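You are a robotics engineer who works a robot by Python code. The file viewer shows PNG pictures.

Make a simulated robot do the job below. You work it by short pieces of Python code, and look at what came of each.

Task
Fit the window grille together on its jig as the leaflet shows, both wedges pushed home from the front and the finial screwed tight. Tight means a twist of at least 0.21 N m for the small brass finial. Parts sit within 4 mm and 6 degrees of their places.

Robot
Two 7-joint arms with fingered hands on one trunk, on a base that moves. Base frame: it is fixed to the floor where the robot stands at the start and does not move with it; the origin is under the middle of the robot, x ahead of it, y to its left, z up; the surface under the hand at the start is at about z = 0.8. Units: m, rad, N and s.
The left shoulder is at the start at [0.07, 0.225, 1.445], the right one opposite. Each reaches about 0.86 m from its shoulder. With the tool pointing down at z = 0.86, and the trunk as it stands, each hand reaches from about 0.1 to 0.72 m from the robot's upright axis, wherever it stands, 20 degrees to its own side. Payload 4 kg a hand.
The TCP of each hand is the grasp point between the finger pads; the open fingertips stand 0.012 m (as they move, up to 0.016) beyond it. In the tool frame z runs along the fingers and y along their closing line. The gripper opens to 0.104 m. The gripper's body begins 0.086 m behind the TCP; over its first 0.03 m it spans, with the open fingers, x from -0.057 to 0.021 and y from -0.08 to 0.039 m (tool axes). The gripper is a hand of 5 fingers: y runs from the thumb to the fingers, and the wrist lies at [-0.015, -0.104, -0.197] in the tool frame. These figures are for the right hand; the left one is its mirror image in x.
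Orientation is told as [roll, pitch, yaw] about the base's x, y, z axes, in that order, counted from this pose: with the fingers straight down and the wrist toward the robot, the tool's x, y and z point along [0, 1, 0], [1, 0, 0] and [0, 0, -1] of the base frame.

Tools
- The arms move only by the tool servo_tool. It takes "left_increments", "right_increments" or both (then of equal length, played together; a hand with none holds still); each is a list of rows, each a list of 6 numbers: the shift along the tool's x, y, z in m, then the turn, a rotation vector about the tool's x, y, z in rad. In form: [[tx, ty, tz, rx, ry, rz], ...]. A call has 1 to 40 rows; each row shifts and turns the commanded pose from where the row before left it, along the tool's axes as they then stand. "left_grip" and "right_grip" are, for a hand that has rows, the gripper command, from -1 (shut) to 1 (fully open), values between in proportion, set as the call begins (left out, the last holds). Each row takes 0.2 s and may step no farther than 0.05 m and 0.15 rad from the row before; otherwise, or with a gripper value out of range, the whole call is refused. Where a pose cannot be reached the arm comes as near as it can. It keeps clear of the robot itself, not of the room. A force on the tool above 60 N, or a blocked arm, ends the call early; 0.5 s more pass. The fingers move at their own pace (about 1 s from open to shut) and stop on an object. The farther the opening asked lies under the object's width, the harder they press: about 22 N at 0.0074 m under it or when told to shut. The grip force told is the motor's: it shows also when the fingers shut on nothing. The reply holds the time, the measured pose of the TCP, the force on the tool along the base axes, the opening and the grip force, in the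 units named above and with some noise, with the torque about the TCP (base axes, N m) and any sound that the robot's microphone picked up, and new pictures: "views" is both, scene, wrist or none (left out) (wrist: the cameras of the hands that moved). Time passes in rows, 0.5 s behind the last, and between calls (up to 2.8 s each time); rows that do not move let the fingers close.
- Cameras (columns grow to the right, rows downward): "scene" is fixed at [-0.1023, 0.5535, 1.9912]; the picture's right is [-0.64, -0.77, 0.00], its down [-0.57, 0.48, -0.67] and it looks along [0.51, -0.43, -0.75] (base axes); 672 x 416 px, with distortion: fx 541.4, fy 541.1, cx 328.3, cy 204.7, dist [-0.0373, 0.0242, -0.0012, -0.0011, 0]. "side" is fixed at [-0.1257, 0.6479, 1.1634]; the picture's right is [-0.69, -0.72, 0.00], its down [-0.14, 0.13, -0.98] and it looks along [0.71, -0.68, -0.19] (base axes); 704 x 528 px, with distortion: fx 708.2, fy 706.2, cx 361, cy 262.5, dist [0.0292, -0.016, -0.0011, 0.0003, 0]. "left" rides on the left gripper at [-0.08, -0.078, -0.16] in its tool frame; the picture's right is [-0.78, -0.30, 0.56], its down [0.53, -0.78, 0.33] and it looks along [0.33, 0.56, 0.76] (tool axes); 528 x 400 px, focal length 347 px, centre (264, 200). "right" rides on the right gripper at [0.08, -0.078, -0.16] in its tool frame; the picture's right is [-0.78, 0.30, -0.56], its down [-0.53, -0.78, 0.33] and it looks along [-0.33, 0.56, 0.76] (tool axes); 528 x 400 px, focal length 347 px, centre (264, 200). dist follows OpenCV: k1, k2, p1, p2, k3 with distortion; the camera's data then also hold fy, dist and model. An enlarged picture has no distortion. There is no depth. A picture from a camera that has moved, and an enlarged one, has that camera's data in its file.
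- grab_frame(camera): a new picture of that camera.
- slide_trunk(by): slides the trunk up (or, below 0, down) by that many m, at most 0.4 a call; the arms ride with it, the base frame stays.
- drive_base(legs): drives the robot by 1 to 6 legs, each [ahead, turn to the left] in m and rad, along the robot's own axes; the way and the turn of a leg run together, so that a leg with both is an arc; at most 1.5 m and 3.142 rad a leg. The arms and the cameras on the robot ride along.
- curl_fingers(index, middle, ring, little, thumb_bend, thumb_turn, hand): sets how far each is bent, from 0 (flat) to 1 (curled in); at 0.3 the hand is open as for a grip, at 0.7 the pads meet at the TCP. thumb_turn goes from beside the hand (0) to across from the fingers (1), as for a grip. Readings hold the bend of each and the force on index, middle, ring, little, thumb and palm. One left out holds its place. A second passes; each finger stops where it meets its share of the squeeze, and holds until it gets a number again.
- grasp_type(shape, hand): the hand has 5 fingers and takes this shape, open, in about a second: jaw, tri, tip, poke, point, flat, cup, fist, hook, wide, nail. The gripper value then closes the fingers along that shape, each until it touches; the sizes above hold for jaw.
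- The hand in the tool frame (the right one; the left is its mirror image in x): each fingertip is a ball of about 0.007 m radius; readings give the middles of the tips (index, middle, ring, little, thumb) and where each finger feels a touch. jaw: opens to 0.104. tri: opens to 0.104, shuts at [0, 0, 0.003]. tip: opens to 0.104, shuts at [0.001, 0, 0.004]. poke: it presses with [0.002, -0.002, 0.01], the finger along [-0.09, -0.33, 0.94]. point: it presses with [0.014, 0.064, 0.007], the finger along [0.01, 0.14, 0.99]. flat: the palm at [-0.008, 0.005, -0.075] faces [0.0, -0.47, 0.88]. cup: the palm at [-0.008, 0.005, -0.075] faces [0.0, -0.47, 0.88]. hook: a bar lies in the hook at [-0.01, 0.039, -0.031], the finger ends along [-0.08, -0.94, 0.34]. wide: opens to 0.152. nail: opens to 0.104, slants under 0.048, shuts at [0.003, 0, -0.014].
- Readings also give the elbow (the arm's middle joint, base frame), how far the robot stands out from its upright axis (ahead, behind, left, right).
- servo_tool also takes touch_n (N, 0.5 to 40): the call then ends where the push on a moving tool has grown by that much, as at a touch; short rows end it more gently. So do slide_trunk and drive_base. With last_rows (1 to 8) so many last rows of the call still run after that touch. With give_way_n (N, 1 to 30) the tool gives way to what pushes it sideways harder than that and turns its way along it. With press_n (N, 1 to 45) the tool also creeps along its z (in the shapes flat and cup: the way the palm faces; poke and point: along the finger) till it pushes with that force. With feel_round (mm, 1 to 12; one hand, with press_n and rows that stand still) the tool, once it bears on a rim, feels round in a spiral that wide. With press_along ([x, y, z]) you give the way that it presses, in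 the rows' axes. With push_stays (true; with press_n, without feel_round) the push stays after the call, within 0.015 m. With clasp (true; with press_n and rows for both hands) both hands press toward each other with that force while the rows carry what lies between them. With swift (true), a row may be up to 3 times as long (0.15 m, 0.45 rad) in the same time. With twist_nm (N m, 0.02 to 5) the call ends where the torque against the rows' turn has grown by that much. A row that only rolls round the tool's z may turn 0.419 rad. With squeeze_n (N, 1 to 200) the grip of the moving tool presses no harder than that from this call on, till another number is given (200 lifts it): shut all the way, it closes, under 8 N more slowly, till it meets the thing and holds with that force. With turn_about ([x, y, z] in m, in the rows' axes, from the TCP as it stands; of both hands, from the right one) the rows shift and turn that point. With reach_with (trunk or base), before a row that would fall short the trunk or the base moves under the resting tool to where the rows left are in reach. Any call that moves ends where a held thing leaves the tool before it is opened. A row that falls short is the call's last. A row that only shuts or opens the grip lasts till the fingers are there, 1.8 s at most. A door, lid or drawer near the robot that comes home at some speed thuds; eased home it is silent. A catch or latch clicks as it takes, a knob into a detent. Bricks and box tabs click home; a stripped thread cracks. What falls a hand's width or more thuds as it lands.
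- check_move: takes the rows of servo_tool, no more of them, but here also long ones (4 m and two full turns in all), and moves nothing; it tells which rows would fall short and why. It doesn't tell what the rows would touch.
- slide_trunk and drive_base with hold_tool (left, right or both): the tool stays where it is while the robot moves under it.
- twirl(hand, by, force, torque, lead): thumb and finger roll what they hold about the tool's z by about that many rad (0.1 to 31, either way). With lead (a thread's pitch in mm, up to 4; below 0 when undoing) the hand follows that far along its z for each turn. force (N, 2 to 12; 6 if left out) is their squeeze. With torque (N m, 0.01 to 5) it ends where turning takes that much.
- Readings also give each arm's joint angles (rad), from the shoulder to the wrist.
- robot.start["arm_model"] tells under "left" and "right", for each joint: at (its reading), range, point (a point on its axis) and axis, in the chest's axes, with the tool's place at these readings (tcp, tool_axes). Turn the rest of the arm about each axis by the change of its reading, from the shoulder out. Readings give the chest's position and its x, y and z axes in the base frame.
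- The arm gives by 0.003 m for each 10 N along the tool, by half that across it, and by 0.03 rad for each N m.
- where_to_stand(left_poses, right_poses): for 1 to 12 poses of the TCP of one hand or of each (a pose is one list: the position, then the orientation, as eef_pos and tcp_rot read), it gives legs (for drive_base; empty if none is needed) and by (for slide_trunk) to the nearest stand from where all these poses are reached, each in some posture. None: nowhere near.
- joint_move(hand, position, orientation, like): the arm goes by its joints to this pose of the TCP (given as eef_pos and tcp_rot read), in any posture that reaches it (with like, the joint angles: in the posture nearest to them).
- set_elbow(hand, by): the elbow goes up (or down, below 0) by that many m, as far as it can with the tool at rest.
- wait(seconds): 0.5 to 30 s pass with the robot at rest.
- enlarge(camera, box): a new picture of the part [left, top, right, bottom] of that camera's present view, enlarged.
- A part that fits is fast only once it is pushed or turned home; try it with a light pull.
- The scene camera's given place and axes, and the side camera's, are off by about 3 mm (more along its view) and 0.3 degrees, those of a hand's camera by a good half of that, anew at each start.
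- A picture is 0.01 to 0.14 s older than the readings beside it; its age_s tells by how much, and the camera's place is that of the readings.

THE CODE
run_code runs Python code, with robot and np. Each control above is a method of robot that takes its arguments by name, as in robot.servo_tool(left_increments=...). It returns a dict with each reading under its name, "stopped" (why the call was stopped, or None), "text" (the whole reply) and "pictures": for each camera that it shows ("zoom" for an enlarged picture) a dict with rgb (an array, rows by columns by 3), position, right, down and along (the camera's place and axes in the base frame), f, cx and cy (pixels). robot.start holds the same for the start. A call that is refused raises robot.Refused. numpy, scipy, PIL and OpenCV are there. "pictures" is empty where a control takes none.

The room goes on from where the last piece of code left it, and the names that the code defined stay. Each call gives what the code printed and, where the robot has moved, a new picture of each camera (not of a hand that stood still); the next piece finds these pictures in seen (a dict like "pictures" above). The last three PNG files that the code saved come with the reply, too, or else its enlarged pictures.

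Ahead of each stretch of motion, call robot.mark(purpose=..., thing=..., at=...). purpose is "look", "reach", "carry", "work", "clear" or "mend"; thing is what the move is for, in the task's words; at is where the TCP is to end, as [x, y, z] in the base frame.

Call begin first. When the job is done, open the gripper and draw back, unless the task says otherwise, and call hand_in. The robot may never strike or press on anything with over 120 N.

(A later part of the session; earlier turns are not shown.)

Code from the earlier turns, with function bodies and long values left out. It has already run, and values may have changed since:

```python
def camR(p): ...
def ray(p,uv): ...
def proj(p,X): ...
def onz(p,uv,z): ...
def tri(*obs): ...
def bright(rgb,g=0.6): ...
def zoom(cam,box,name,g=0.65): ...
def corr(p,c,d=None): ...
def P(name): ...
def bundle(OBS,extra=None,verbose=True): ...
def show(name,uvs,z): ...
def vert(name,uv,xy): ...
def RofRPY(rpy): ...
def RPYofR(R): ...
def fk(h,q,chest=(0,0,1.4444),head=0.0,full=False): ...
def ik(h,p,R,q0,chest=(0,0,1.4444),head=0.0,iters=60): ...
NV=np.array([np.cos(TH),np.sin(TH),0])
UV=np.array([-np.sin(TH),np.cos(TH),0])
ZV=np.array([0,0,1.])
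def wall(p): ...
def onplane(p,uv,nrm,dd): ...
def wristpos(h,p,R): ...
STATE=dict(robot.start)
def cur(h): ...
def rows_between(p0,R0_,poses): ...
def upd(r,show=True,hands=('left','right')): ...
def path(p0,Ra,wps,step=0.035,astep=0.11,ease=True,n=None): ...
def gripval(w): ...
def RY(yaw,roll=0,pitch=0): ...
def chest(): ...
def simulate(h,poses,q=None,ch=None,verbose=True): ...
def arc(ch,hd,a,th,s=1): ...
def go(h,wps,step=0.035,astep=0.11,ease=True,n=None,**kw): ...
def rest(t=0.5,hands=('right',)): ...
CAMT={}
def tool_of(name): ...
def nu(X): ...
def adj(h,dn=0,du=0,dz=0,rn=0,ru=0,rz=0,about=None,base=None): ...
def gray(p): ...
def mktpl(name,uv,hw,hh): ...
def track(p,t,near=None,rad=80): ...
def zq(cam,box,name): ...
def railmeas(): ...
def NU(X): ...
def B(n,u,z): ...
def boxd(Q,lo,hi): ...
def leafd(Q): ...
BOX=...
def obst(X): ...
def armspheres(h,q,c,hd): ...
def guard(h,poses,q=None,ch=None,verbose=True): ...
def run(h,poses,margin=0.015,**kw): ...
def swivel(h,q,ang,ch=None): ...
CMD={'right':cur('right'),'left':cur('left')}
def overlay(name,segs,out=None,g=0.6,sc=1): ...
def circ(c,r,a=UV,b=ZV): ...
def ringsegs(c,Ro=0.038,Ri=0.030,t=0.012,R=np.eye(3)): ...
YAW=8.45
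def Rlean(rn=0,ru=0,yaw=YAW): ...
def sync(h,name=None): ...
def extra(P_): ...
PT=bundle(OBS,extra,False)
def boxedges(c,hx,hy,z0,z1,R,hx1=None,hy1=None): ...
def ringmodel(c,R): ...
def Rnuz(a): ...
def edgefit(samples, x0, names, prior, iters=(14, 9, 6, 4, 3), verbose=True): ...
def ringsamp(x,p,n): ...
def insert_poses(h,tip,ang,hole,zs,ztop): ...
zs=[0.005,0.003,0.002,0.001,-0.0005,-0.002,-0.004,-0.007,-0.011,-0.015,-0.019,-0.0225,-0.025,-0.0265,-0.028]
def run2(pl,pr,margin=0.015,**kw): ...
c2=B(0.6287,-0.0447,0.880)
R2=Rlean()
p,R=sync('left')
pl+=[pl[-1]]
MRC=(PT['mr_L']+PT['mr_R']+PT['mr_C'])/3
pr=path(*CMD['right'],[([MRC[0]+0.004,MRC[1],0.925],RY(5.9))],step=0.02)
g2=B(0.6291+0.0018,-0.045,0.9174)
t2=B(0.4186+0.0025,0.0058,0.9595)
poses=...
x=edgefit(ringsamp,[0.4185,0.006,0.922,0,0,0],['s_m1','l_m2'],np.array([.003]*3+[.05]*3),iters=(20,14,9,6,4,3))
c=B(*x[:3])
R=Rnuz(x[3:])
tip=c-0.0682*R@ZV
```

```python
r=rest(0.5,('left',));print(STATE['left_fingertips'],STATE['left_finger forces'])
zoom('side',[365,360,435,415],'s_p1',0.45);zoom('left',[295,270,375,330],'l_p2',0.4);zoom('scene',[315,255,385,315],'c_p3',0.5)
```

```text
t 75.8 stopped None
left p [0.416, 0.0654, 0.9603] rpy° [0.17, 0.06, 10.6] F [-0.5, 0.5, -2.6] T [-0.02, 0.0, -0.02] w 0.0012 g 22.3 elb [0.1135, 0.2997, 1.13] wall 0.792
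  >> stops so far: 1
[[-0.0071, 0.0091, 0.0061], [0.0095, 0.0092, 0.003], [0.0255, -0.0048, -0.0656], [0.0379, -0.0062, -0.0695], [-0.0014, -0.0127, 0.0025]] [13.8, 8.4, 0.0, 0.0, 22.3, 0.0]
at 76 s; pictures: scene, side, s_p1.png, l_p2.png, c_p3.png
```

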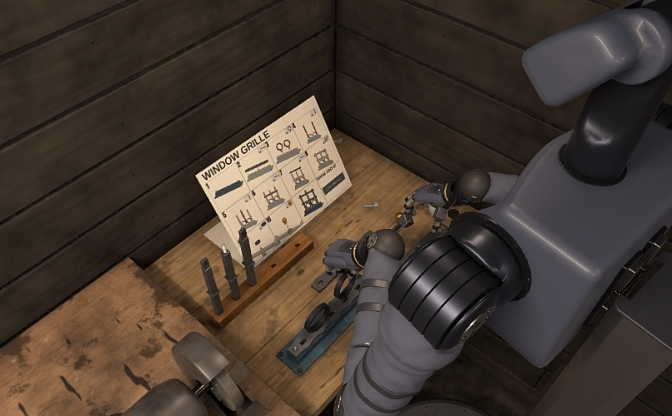

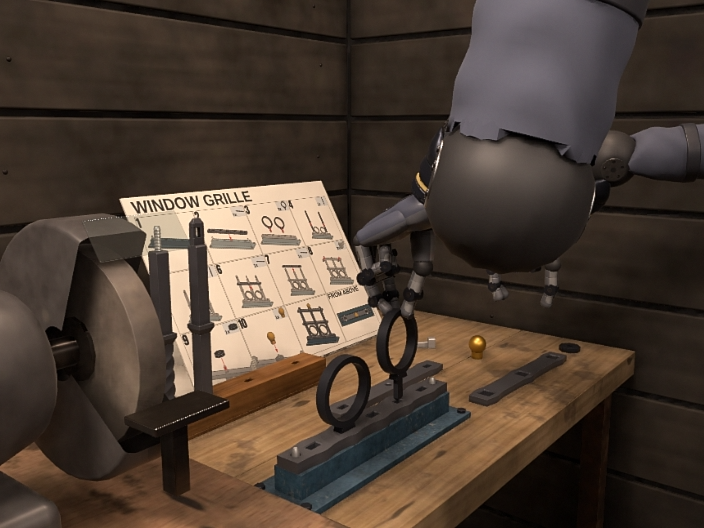

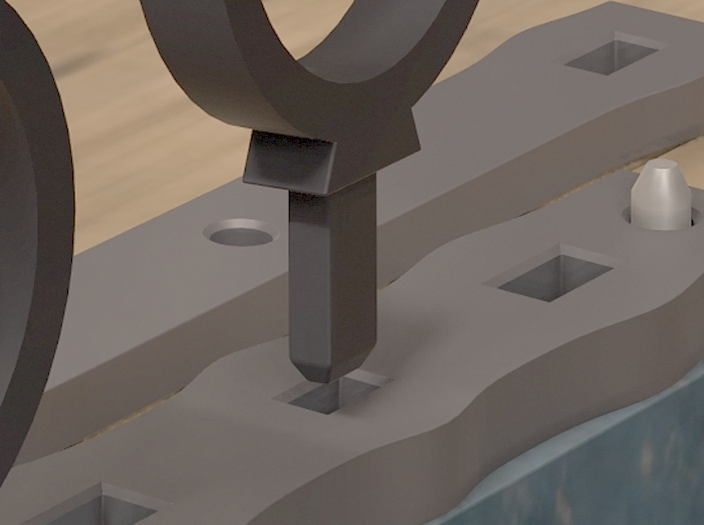

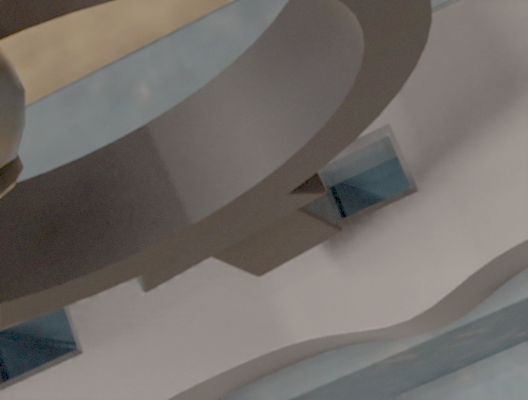

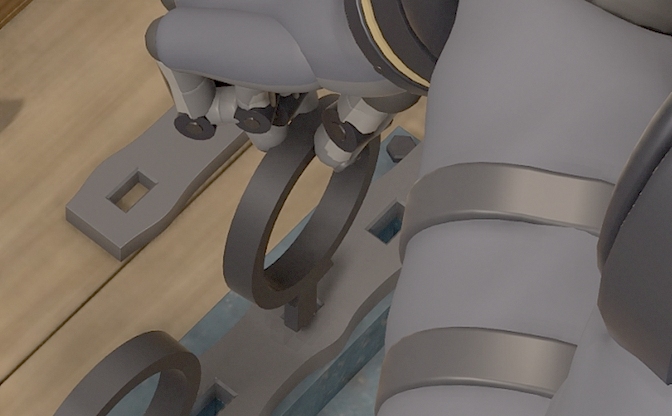

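```python
def ringsamp(x,p,n):
    c=B(*x[:3]);R=Rnuz(x[3:6]);t=np.linspace(0,2*np.pi,72,endpoint=False);rad=np.outer(np.cos(t),R@UV)+np.outer(np.sin(t),R@ZV);tan=np.outer(-np.sin(t),R@UV)+np.outer(np.cos(t),R@ZV)
    X=[];T=[];K=[]
    for s in(-1,1):
        for r_,sg in((0.0378,1),(0.031,-1)):
            Y=c+R@NV*s*0.006+r_*rad; v=p['position']-Y; f1=(v@(R@NV))*s>0; f2=(v*rad).sum(1)*sg>0
            k=(f1!=f2)&(np.sin(t)<0.75)&(np.sin(t)>-0.9)
            if n[0]=='l': k&=(np.cos(t)<0.1)&(np.sin(t)>-0.5)
            X.append(Y);T.append(tan);K.append(k)
    if n[0]=='s':
        for sx,sy in((1,1),(-1,-1)):
            zz=np.linspace(-0.050,-0.064,10);Y=c+(R@(sx*0.003*NV+sy*0.0058*UV))+np.outer(zz,R@ZV);X.append(Y);T.append(np.tile(R@ZV,(10,1)));K.append(np.ones(10,bool))
    if n[0]=='l':
        zz=np.linspace(-0.057,-0.064,6);Y=c+(R@(-0.003*NV+0.0058*UV))+np.outer(zz,R@ZV);X.append(Y);T.append(np.tile(R@ZV,(6,1)));K.append(np.ones(6,bool))
    return np.vstack(X),np.vstack(T),np.concatenate(K)
r=run('left',[],still=4,squeeze_n=10)
for i in range(3):
    zq('side',[320,290,450,430],'s_m1');zq('left',[230,200,430,350],'l_m2');zq('scene',[315,255,385,315],'c_m3')
    x=edgefit(ringsamp,[0.4175,0.007,0.922,0,0.03,0.05],['s_m1','l_m2'],np.array([.003]*3+[.015,.04,.2]),iters=(30,20,14,9,6,4,3))
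    c=B(*x[:3]);R=Rnuz(x[3:]);tip=c-0.0682*R@ZV;print(x[:3],np.degrees(x[3:]),'tip',nu(tip),STATE['left_finger forces'])
    if i<2: upd(robot.wait(seconds=0.5),False)
for n in ['s_m1','l_m2','c_m3']: overlay(n,ringmodel(c,R),sc=1.3,g=0.5)
```

```text
t 76.9 stopped None
left p [0.416, 0.0655, 0.9602] rpy° [0.29, 0.06, 10.6] F [0.4, 0.5, -2.1] T [0.01, 0.04, 0.01] w 0.0021 g 10.4 elb [0.1135, 0.2997, 1.13] wall 0.792
  >> left joints allow a turn about the tool's z of: [4.538, -0.873] | stops so far: 1
n [('s_m1', 108), ('l_m2', 29)] med res 0.05 sd [0.0001 0.0001 0.0001 0.0032 0.0022 0.0026]
[0.4175 0.0075 0.9203] [ -2.124    3.3255 -10.5302] tip [0.4133 0.0054 0.8523] [5.8, 6.1, 0.0, 0.1, 11.9, 0.0]
n [('s_m1', 108), ('l_m2', 28)] med res 0.02 sd [0.0001 0.0001 0.0001 0.0031 0.0021 0.0025]
[0.4175 0.0084 0.9202] [ -0.6798   3.4379 -10.2564] tip [0.4133 0.0079 0.8521] [5.7, 6.0, 0.1, 0.0, 11.6, 0.0]
n [('s_m1', 108), ('l_m2', 29)] med res 0.04 sd [0.0001 0.0001 0.0001 0.0031 0.0021 0.0025]
[0.4173 0.0082 0.9203] [-0.3794  3.3066 -9.0954] tip [0.4134 0.0081 0.8522] [5.8, 5.3, 0.0, 0.0, 11.1, 0.0]
at 78 s; pictures: scene, side, s_m1.png, l_m2.png, c_m3.png
```

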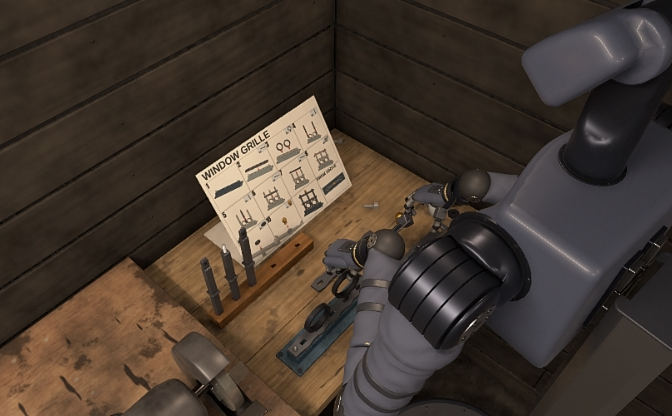

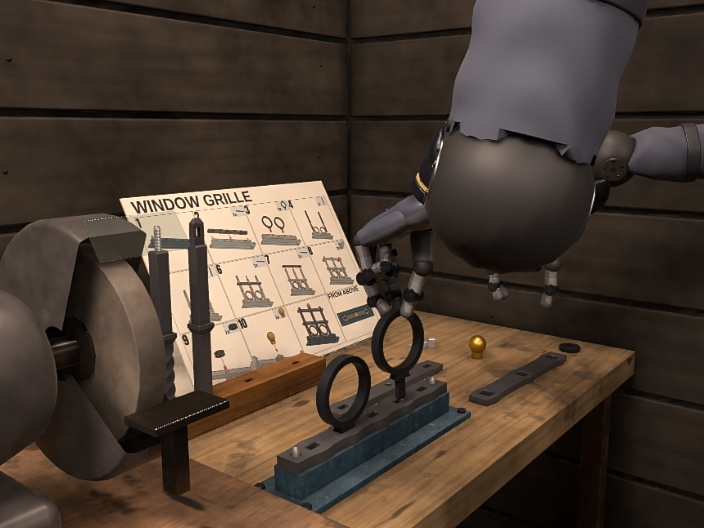

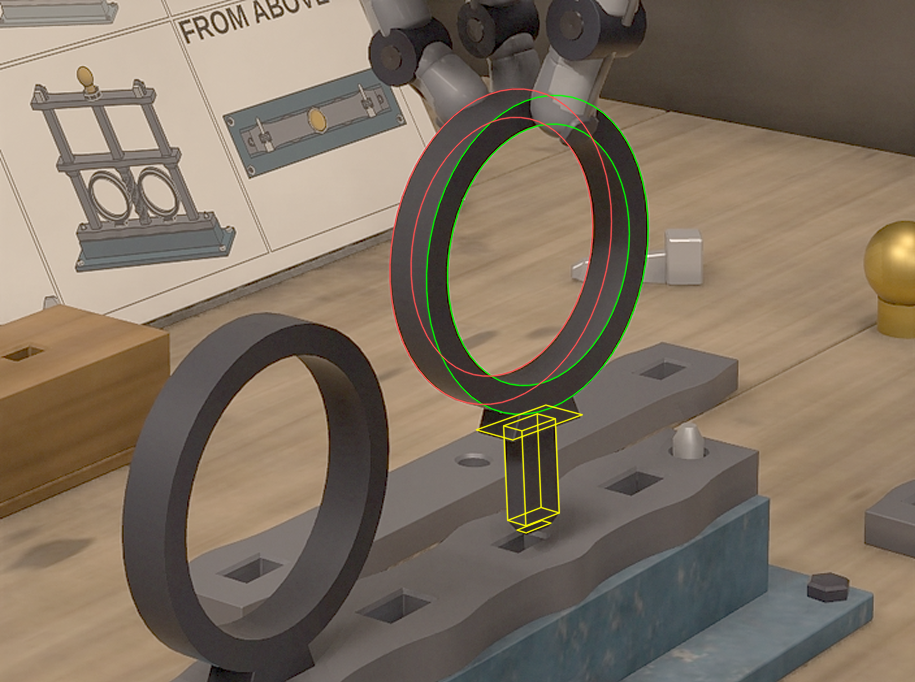

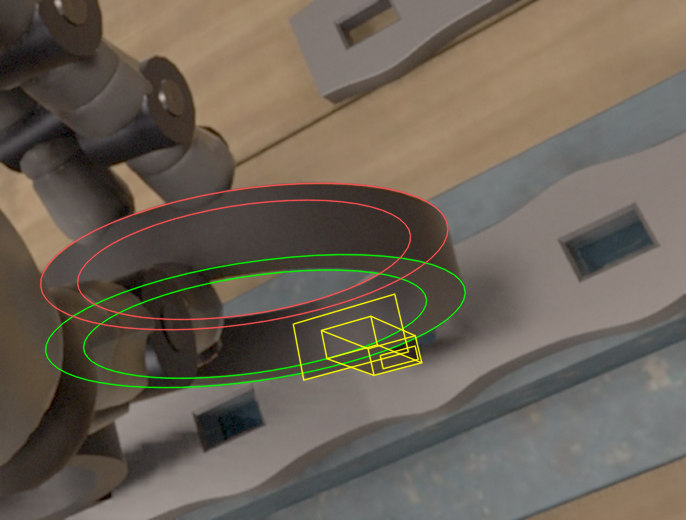

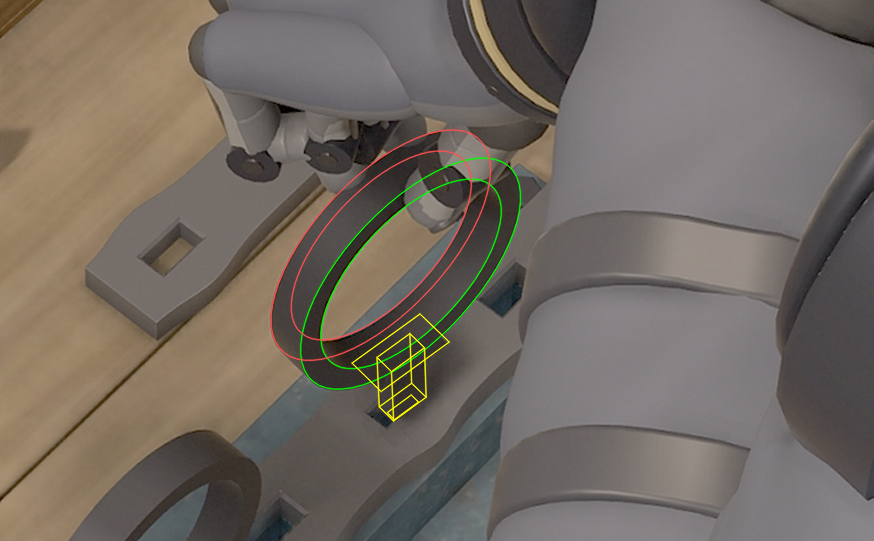

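```python
ang=np.radians([-0.5,3.3,-9.3])
r=run('left',insert_poses('left',tip,ang*0.5,((0.4186+0.4134)/2,0.007),[0.0048],0.8466)+insert_poses('left',tip,ang,(0.4186,0.0058),[0.0035,0.003],0.8466),still=1)
zq('side',[320,290,450,430],'s_m1');zq('left',[230,200,430,350],'l_m2');zq('scene',[315,255,385,315],'c_m3')
x=edgefit(ringsamp,[0.4186,0.006,0.918,0,0.0,0.0],['s_m1','l_m2'],np.array([.003]*3+[.03,.04,.2]),iters=(30,20,14,9,6,4,3))
c=B(*x[:3]);R=Rnuz(x[3:]);tip=c-0.0682*R@ZV;print(x[:3],np.degrees(x[3:]),'tip',nu(tip),STATE['left_finger forces'])
for n in ['s_m1','l_m2']: overlay(n,ringmodel(c,R),sc=1.3,g=0.5)
```

```text
guard left {'otherarm': (0.044, 'cam', 2)} ikerr 0.0000 jointmargin 0.53 q [ 0.04  0.2  -0.85  1.85 -0.49 -1.47  1.21] elb [0.103 0.277 1.121]
t 78.9 stopped None
left p [0.4142, 0.0635, 0.9564] rpy° [0.0, -3.09, 19.71] F [-0.2, -0.7, -2.0] T [0.0, -0.01, 0.0] w 0.0023 g 10.0 elb [0.1045, 0.2779, 1.1214] wall 0.772
  >> left joints allow a turn about the tool's z of: [4.887, -0.698] | stops so far: 1
n [('s_m1', 108), ('l_m2', 32)] med res 0.04 sd [0.0001 0.0001 0.0001 0.0036 0.002  0.0021]
[0.4175 0.0044 0.9176] [-0.1961  0.4569  0.1141] tip [0.4169 0.0042 0.8494] [5.8, 5.3, 0.1, 0.1, 11.2, 0.1]
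at 79 s; pictures: scene, left, side, s_m1.png, l_m2.png
```

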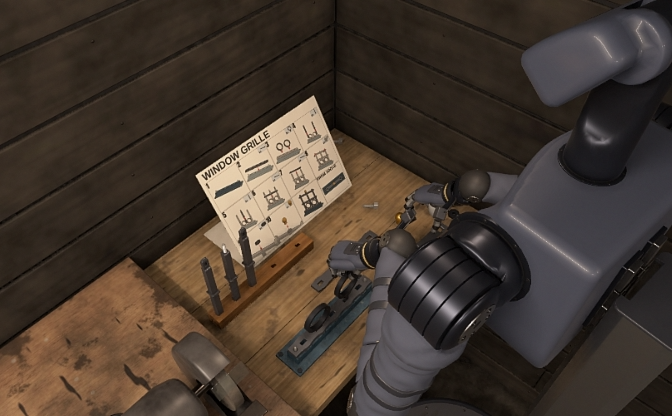

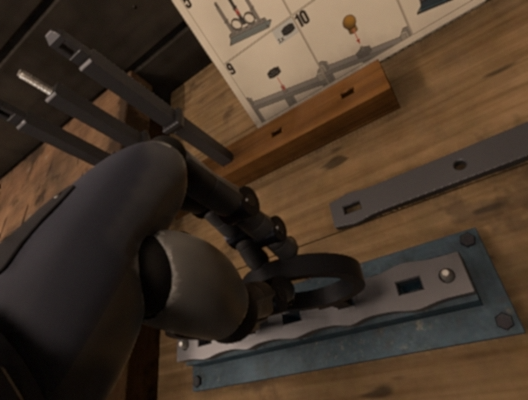

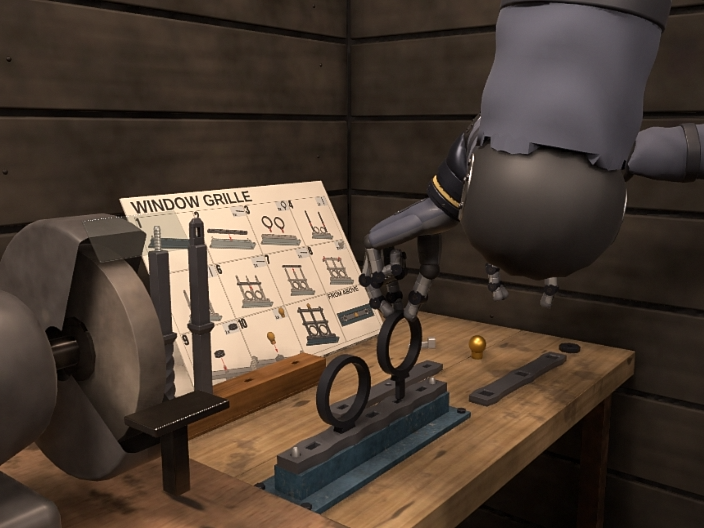

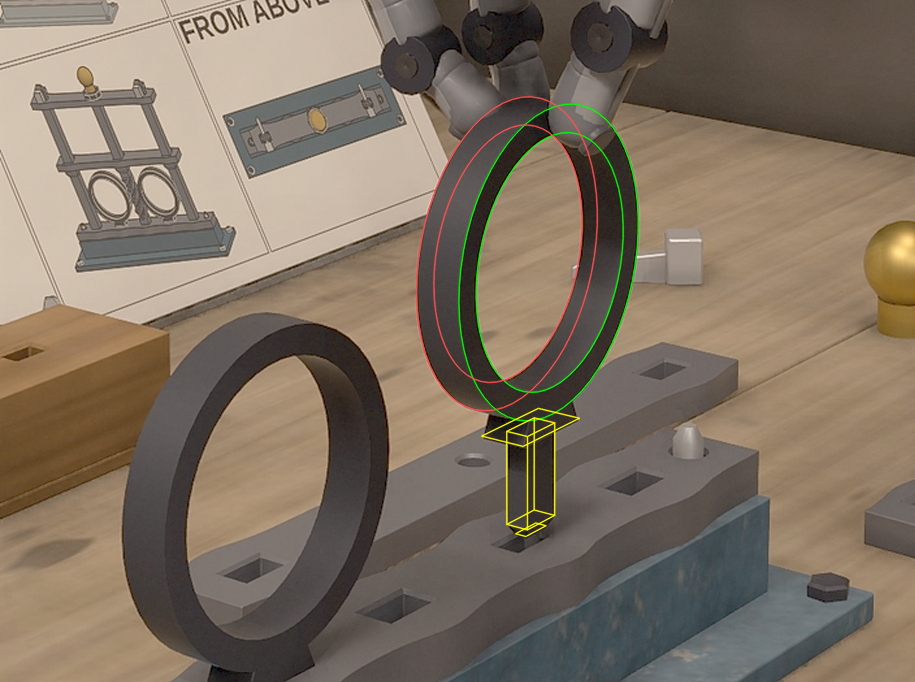

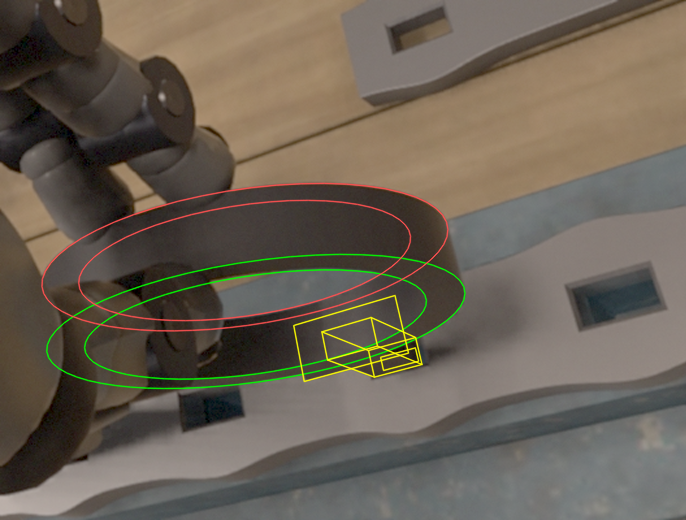

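```python
zs=[0.002,0.0012,0.0002,-0.001,-0.0025,-0.0045,-0.0075,-0.011,-0.015,-0.019,-0.0225,-0.025,-0.0265,-0.028]
r=run('left',insert_poses('left',tip,x[3:]*0,(0.4186,0.0058),zs,0.8466),touch_n=5)
zq('side',[320,290,450,430],'s_m1');zq('left',[230,200,430,350],'l_m2')
x=edgefit(ringsamp,[0.4186,0.006,0.889,0,0.0,0.0],['s_m1','l_m2'],np.array([.003]*3+[.02,.02,.05]),iters=(14,9,6,4,3))
c=B(*x[:3]);R=Rnuz(x[3:]);print(x[:3],np.degrees(x[3:]))
overlay('s_m1',[],g=0.6);zoom('left',[0,0,260,190],'l_q1',0.5)
```

```text
guard left {'otherarm': (0.041, 'cam', 13)} ikerr 0.0000 jointmargin 0.53 q [ 0.04  0.21 -0.86  1.75 -0.5  -1.39  1.27] elb [0.103 0.28  1.121]
t 80.7 stopped stopped in row 7 (left hand): the force on the tool changed by as much as was asked; the commanded pose now lies on the row's line, as far along as the tool got
left p [0.4154, 0.0634, 0.9546] rpy° [0.0, -3.09, 19.6] F [0.3, 0.4, -0.5] T [-0.02, -0.03, 0.01] w 0.0014 g 9.9 elb [0.1056, 0.2786, 1.1222] wall 0.772
  >> left joints allow a turn about the tool's z of: [4.887, -0.698] | stops so far: 1 | stopped in row 7 (left hand): the force on the tool changed by as much as was asked; the commanded pose now lies on the row's line, as far along as the tool got
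n [('s_m1', 49), ('l_m2', 8)] med res 2.14 sd [0.0003 0.0004 0.0003 0.0146 0.0092 0.0069]
[0.421  0.0046 0.895 ] [-0.1424  6.6485 -1.4533]
at 81 s; pictures: scene, side, s_m1.png, l_q1.png
```

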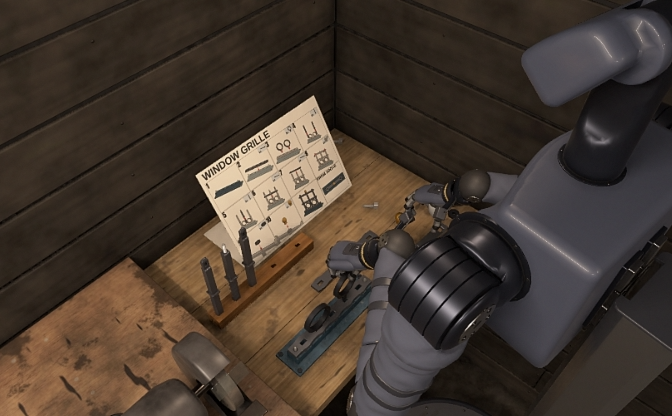

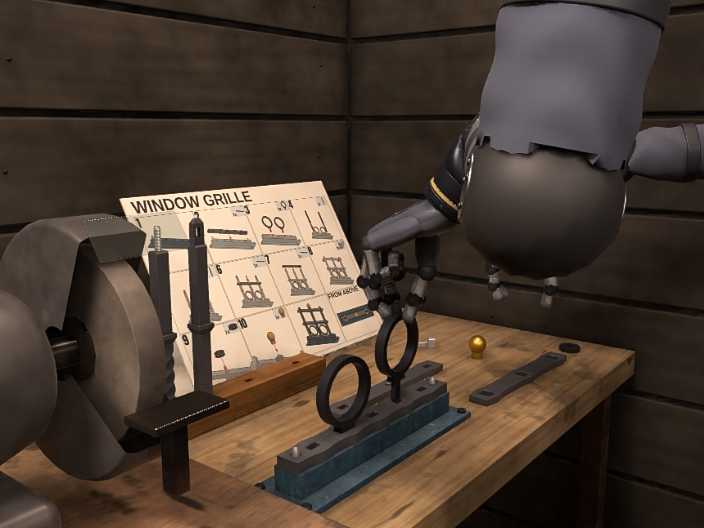

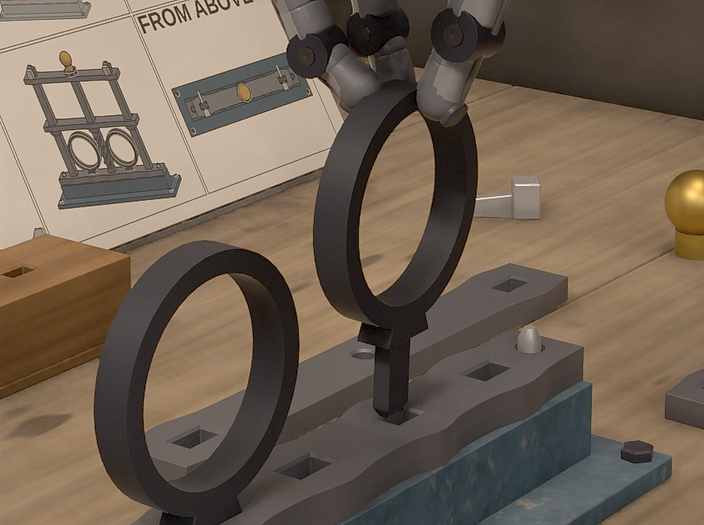

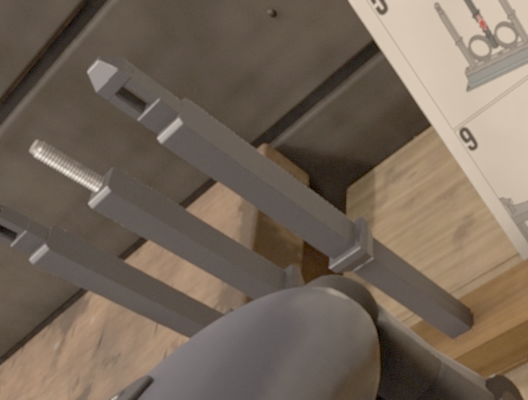

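```python
zq('scene',[315,255,385,315],'c_m3')
x=edgefit(ringsamp,[0.4196,0.006,0.915,0,-0.03,0.0],['s_m1','l_m2'],np.array([.003]*3+[.03,.04,.2]),iters=(30,20,14,9,6,4,3))
c=B(*x[:3]);R=Rnuz(x[3:]);tip=c-0.0682*R@ZV;print(x[:3],np.degrees(x[3:]),'tip',nu(tip),STATE['left_finger forces'],STATE['left_fingertips'])
print(nu(tool_of('l_m2')[0]))
zoom('side',[365,360,435,415],'s_p1',0.45)
for n in ['l_m2','c_m3']: overlay(n,ringmodel(c,R),sc=1.3,g=0.5)
```

```text
n [('s_m1', 108), ('l_m2', 28)] med res 0.06 sd [0.0001 0.0001 0.0001 0.0037 0.0019 0.0021]
[0.4198 0.0066 0.9161] [ 0.407  -1.7322  2.0202] tip [0.4218 0.0071 0.8479] [7.0, 4.9, 0.1, 0.0, 12.0, 0.0] [[-0.0093, 0.007, 0.0056], [0.0091, 0.0107, 0.0046], [0.0255, -0.0048, -0.0656], [0.0379, -0.0062, -0.0695], [0.0008, -0.0131, 0.0044]]
[0.4221 0.0045 0.9545]
at 81 s; pictures: s_p1.png, l_m2.png, c_m3.png
```

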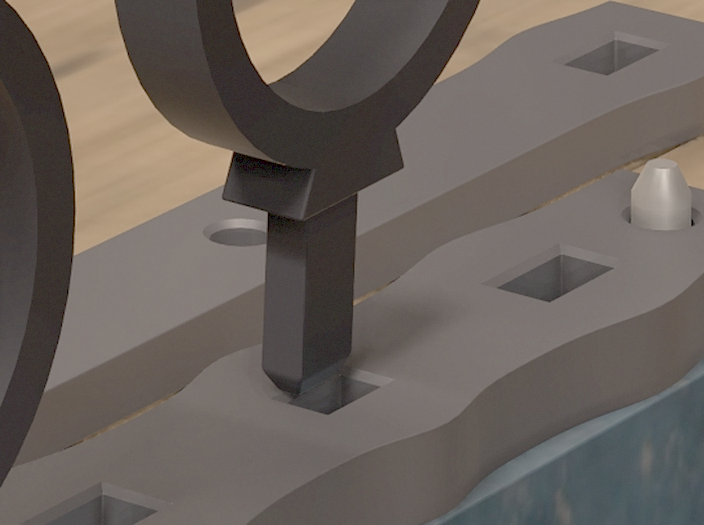

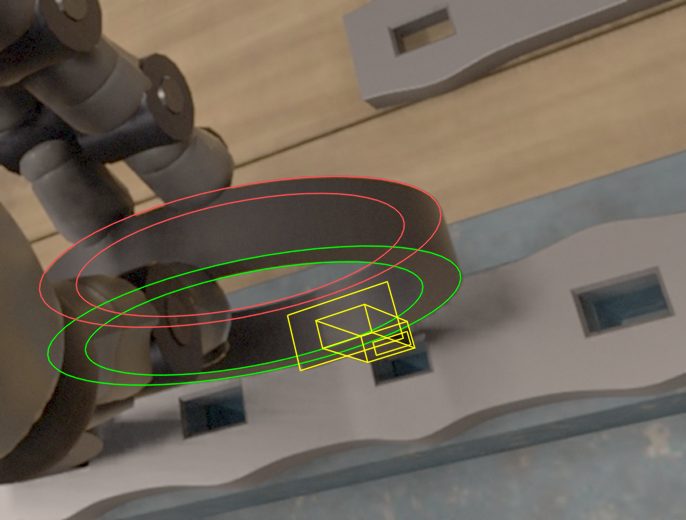

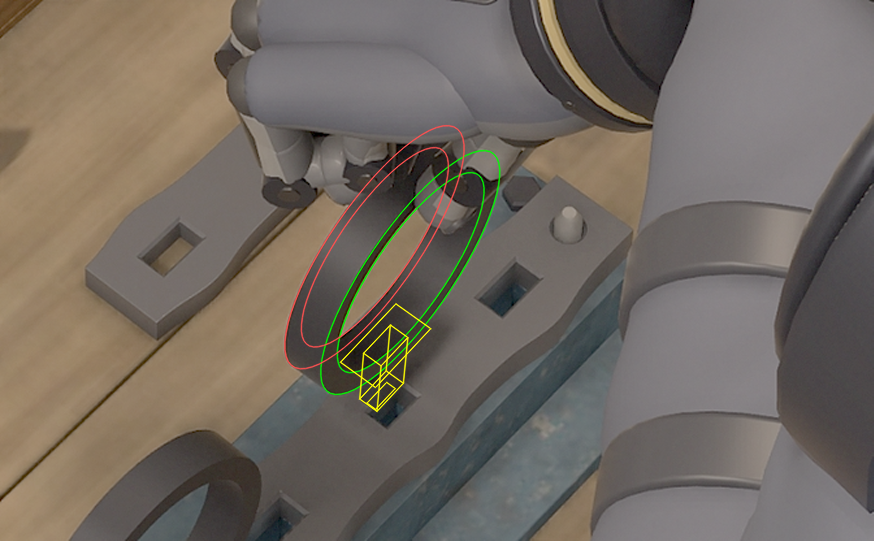

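```python
robot.mark(purpose='mend',thing='ring',at=B(0.42,0.005,0.9265).tolist())
r=run('left',[adj('left',-0.0005,0,0.0015),adj('left',-0.0015,-0.0003,0.002)],still=1)
def ringmeas(u0,z0,box,ang=(0,0,0)):
    zq('side',box,'s_m1');zq('left',[230,200,430,350],'l_m2')
    x=edgefit(ringsamp,[0.4186,u0,z0,*ang],['s_m1','l_m2'],np.array([.003]*3+[.03,.04,.2]),iters=(30,20,14,9,6,4,3),verbose=False)
    c=B(*x[:3]);R=Rnuz(x[3:]);tip=c-0.069*R@ZV;print(x[:3],np.degrees(x[3:]),'tip',nu(tip),'tcp',nu(cur('left')[0]),nu(tool_of('l_m2')[0]));return x,c,R,tip
for i in range(3):
    x,c,R,tip=ringmeas(0.006,0.918,[320,290,450,430])
    if i<2: upd(robot.wait(seconds=0.5),False)
rr=robot.enlarge(camera='side',box=[365,360,435,415]); print(rr.keys())
```

```text
guard left {'otherarm': (0.042, 'cam', 1)} ikerr 0.0000 jointmargin 0.53 q [ 0.05  0.2  -0.86  1.85 -0.49 -1.48  1.22] elb [0.104 0.278 1.121]
t 81.5 stopped None
left p [0.4137, 0.0654, 0.9549] rpy° [0.0, -3.09, 19.6] F [-0.1, -0.5, -1.5] T [-0.04, 0.0, -0.02] w 0.0013 g 10.1 elb [0.1059, 0.2803, 1.1199] wall 0.774
  >> left joints allow a turn about the tool's z of: [4.887, -0.698] | stops so far: 1
[0.4183 0.0069 0.9169] [ 0.1056 -2.1286  1.3183] tip [0.4208 0.007  0.8479] tcp [0.4188 0.0039 0.9549] [0.4203 0.0052 0.9561]
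[0.4184 0.0069 0.9168] [ 0.0727 -2.1243  1.3484] tip [0.4209 0.0071 0.8478] tcp [0.419  0.004  0.9548] [0.4204 0.0052 0.956 ]
[0.4185 0.0069 0.9167] [ 0.115  -2.1471  1.3585] tip [0.4211 0.0071 0.8478] tcp [0.419  0.004  0.9548] [0.4205 0.0052 0.956 ]
dict_keys(['stopped', 'text', '9.53 times; it has an f, cx and cy of its own', 'pictures'])
at 83 s; pictures: scene, side, 229_zoom.png, 230_zoom.png, 231_zoom.png
```

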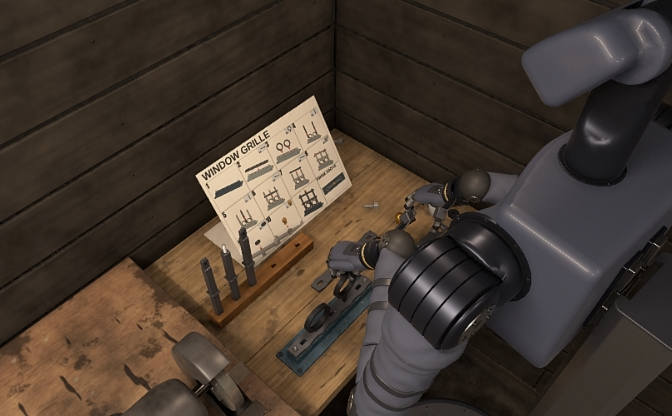

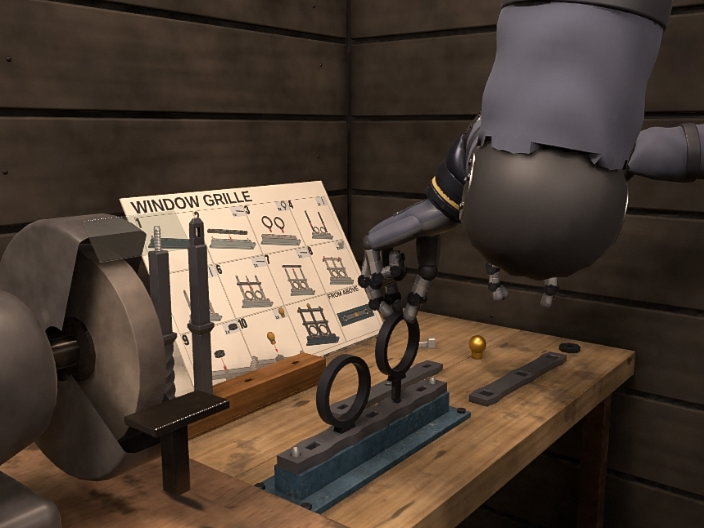

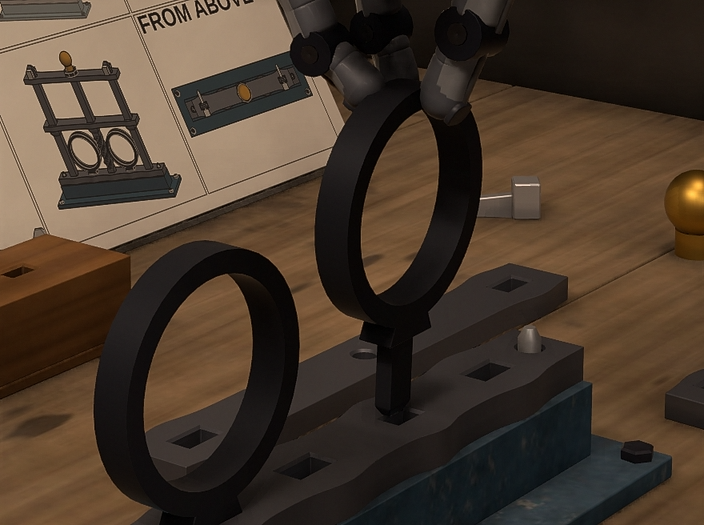

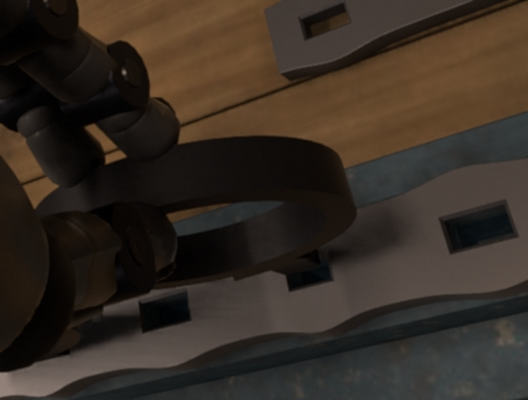

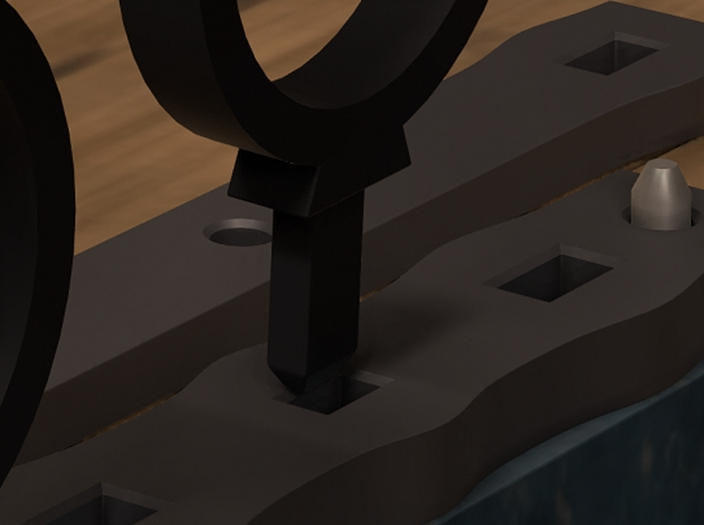

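```python
CAMT['left']=(np.array([-0.08,-0.078,-0.16]),CAMT['left'][1]);CAMT['right']=(np.array([0.08,-0.078,-0.16]),CAMT['right'][1])
r=run('left',insert_poses('left',tip,x[3:]*[0,0.7,1],(0.4186,0.0058),[0.0012,0.0008],0.8466),still=1)
x,c,R,tip=ringmeas(0.006,0.916,[320,290,450,430])
if np.hypot(tip@NV-0.4186,tip@UV-0.0058)<0.0016:
    zs=[-0.0003,-0.0015,-0.003,-0.005,-0.008,-0.0115,-0.0155,-0.0195,-0.023,-0.0255,-0.0272,-0.029]
    r=run('left',insert_poses('left',tip,x[3:]*0,((0.4186+tip@NV)/2,(0.0058+tip@UV)/2),zs,0.8466),touch_n=5)
    x,c,R,tip=ringmeas(0.006,cur('left')[0][2]-0.0375,[320,290,450,430])
overlay('s_m1',[],g=0.6)
```

```text
guard left {'otherarm': (0.043, 'cam', 0)} ikerr 0.0000 jointmargin 0.53 q [ 0.06  0.21 -0.85  1.85 -0.45 -1.48  1.18] elb [0.108 0.278 1.121]
t 83.2 stopped None
left p [0.4153, 0.0634, 0.9566] rpy° [0.34, -1.78, 18.56] F [0.2, 0.3, -2.8] T [0.0, -0.03, 0.01] w 0.0014 g 10.2 elb [0.1094, 0.2796, 1.1189] wall 0.772
  >> left joints allow a turn about the tool's z of: [4.887, -0.698] | stops so far: 1
[0.4181 0.0058 0.9175] [-0.0373 -1.0093  0.2479] tip [0.4193 0.0057 0.8485] tcp [0.4201 0.0017 0.9566] [0.4193 0.0022 0.9565]
guard left {'otherarm': (0.039, 'cam', 11)} ikerr 0.0000 jointmargin 0.54 q [ 0.05  0.2  -0.86  1.76 -0.47 -1.39  1.24] elb [0.105 0.278 1.121]
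t 86.3 stopped stopped in row 12 (left hand): the force on the tool changed by as much as was asked; the commanded pose now lies on the row's line, as far along as the tool got
left p [0.4147, 0.0621, 0.9289] rpy° [0.34, -1.78, 18.56] F [-0.1, -0.2, -1.6] T [-0.02, -0.02, -0.01] w 0.0017 g 10.4 elb [0.1037, 0.2787, 1.1193] wall 0.772
  >> left joints allow a turn about the tool's z of: [4.712, -0.698] | stops so far: 1 | stopped in row 12 (left hand): the force on the tool changed by as much as was asked; the commanded pose now lies on the row's line, as far along as the tool got
[0.4176 0.0064 0.8904] [ 3.6676 -0.3191 -0.1888] tip [0.418  0.0108 0.8215] tcp [0.4193 0.0005 0.9289] [0.4188 0.0025 0.9295]
at 86 s; pictures: scene, left, side, s_m1.png
```

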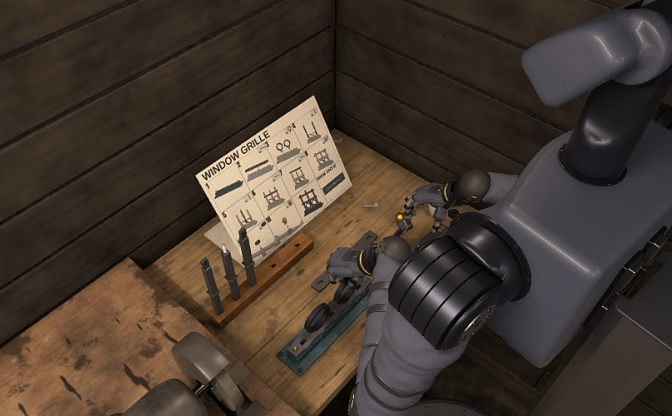

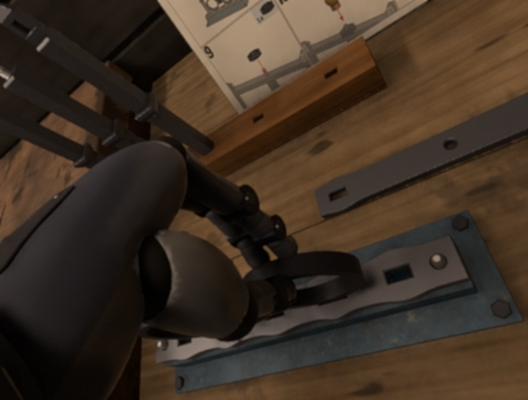

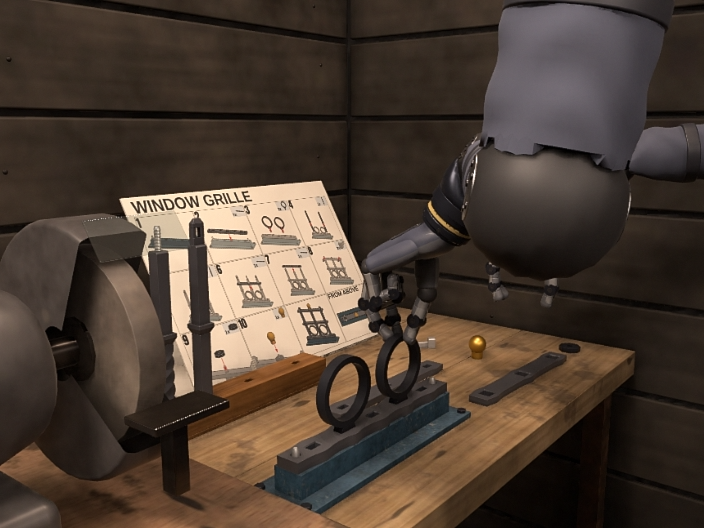

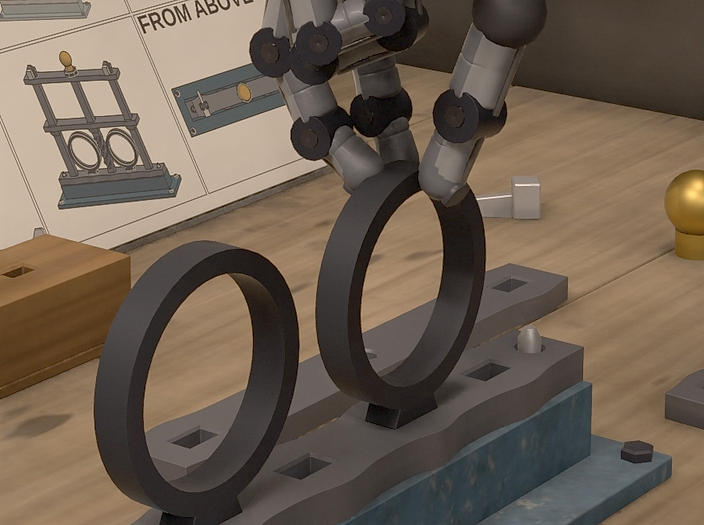

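```python
def barmodel(base,R,kind='outer',hw=0.008):
    # base = centre of the lower shoulder
    s=[(e,(0,255,0)) for e in boxedges(base,hw,hw,0,BD['c0'],R)+boxedges(base,hw,hw,BD['c1'],BD['top'],R)]
    s+=[(e,(255,80,80)) for e in boxedges(base,0.0115,0.0115,BD['c1']-0.004,BD['c1'],R)]
    s+=[(e,(255,255,0)) for e in boxedges(base,0.004,0.0075,0,-0.024,R)+boxedges(base,0.0025,0.006,-0.027,-0.027,R)[:1]]
    if kind=='outer': s+=[(e,(255,255,0)) for e in boxedges(base,0.004,0.0075,BD['top'],BD['top']+0.021,R)+boxedges(base,0.0015,0.004,BD['top']+0.028,BD['top']+0.028,R)[:1]]
    return s
BD={'c0':0.088,'c1':0.1,'top':0.192}
zq('side',[140,205,260,300],'s_r1');zq('side',[140,300,260,410],'s_r2')
bA=B(0.6288,0.1198,0.8378)
for n in ['s_r1','s_r2','l_q1']: overlay(n,barmodel(bA,np.eye(3)),g=0.5,sc=1.3)
```

```text
at 86 s; pictures: s_r1.png, s_r2.png, l_q1.png
```

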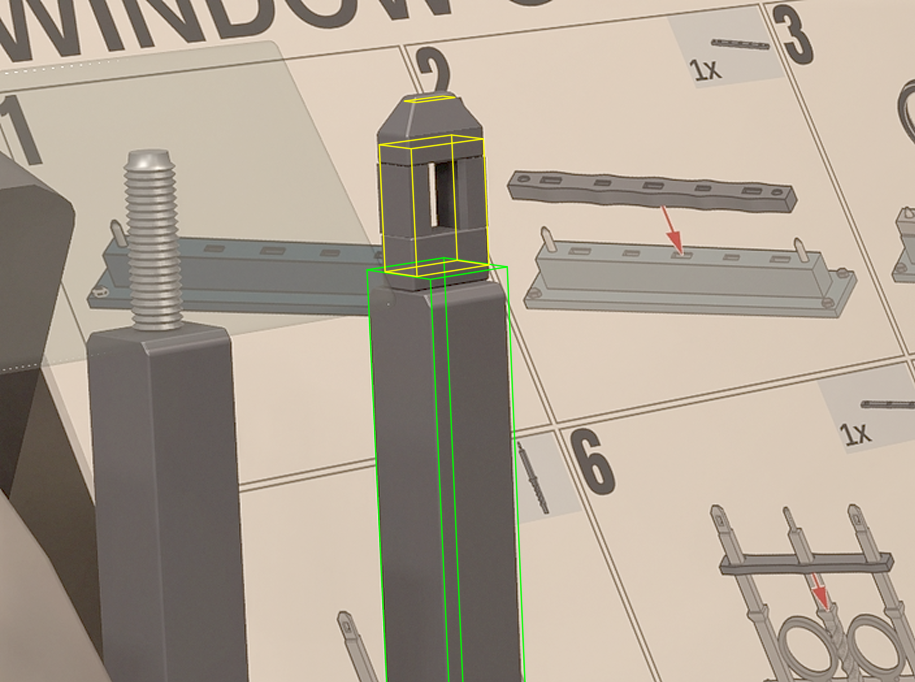

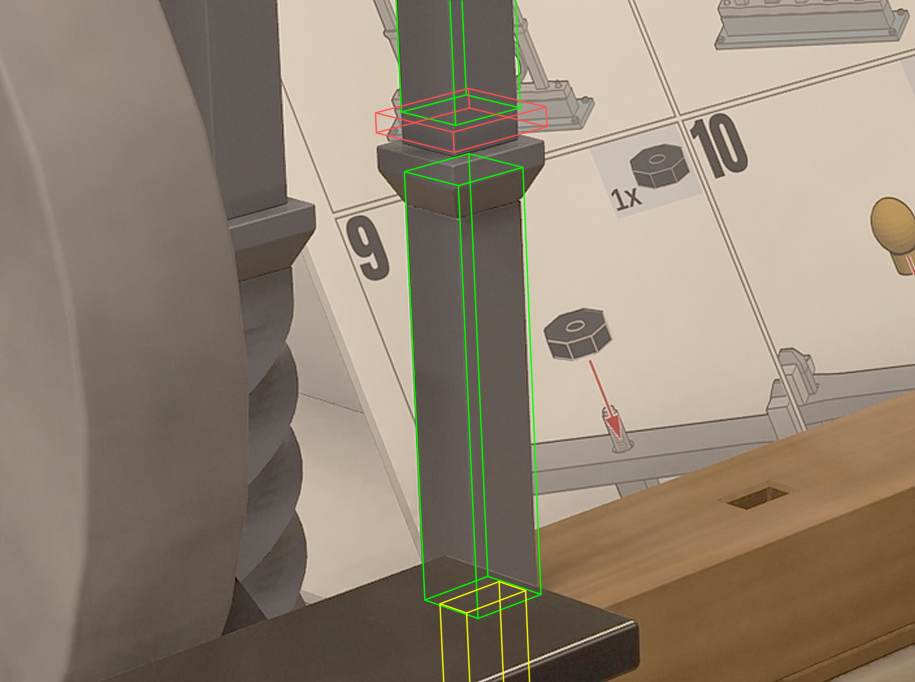

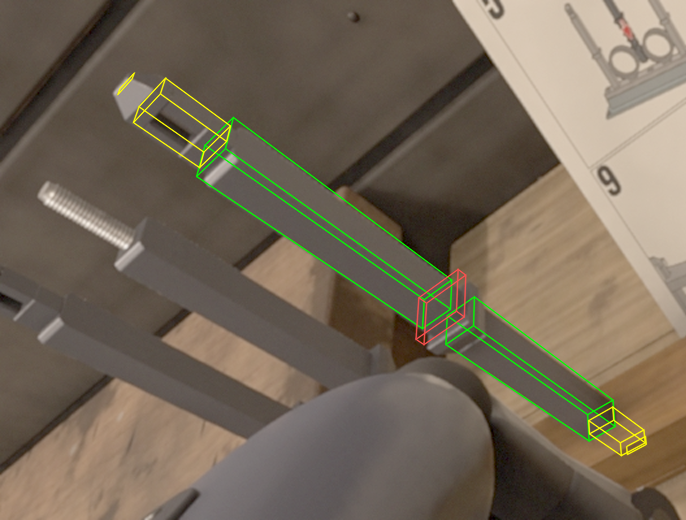

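```python
BD={'c0':0.083,'c1':0.094,'top':0.190}
def sync(h,name=None):
    if name is None: name=h[0]+'_sync'; zq(h,[200,150,400,300],name)
    CMD[h]=tool_of(name); return CMD[h]
Rb=Rlean(rn=11)
gA=B(0.6288+0.002,0.1196-0.0007,1.016)
robot.mark(purpose='reach',thing='outer bar',at=gA.tolist())
p,R=sync('left')
pl=[(p,R),(p+[0,0,0.002],R)]+path(p+[0,0,0.002],R,[(p+[0,0,0.035],R),(B(0.50,0.06,1.05),Rlean(rn=6,yaw=12)),(B(0.59,0.112,1.082),Rb),(gA+[0,0,0.062],Rb),(gA+[0,0,0.035],Rb)],step=0.035)
r=run('left',pl,grip=gripval(0.04),still=1,squeeze_n=15)
zoom('side',[140,165,280,270],'s_r1');zoom('left',[180,170,440,370],'l_r2',0.5)
for n in ['s_r1','l_r2']: overlay(n,barmodel(bA,np.eye(3)),g=0.5)
print(nu(tool_of('l_r2')[0]))
```

```text
guard left {'grinder': (0.009, 'upper', 9), 'otherarm': (0.04, 'cam', 0)} ikerr 0.0000 jointmargin 0.35 q [ 0.51  0.34 -0.57  1.59  0.02 -1.44  0.61] elb [0.245 0.326 1.181]
Traceback (most recent call last):
  File "code59", line 11, in <module>
    r=run('left',pl,grip=gripval(0.04),still=1,squeeze_n=15)
  File "code38", line 41, in run
    if m<margin or e>0.002: raise RuntimeError('guard refused')
                            ^^^^^^^^^^^^^^^^^^^^^^^^^^^^^^^^^^^
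RuntimeError: guard refused
at 86 s; pictures: 242_zoom.png
```

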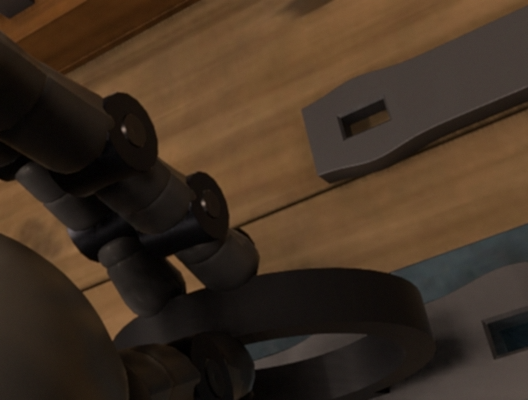

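```python
zoom('side',[0,200,240,440],'s_gr',0.5);zoom('scene',[140,320,280,416],'c_gr',0.5);zoom('side',[60,205,200,305],'s_gr2',0.5)
```

```text
at 86 s; pictures: s_gr.png, c_gr.png, s_gr2.png
```

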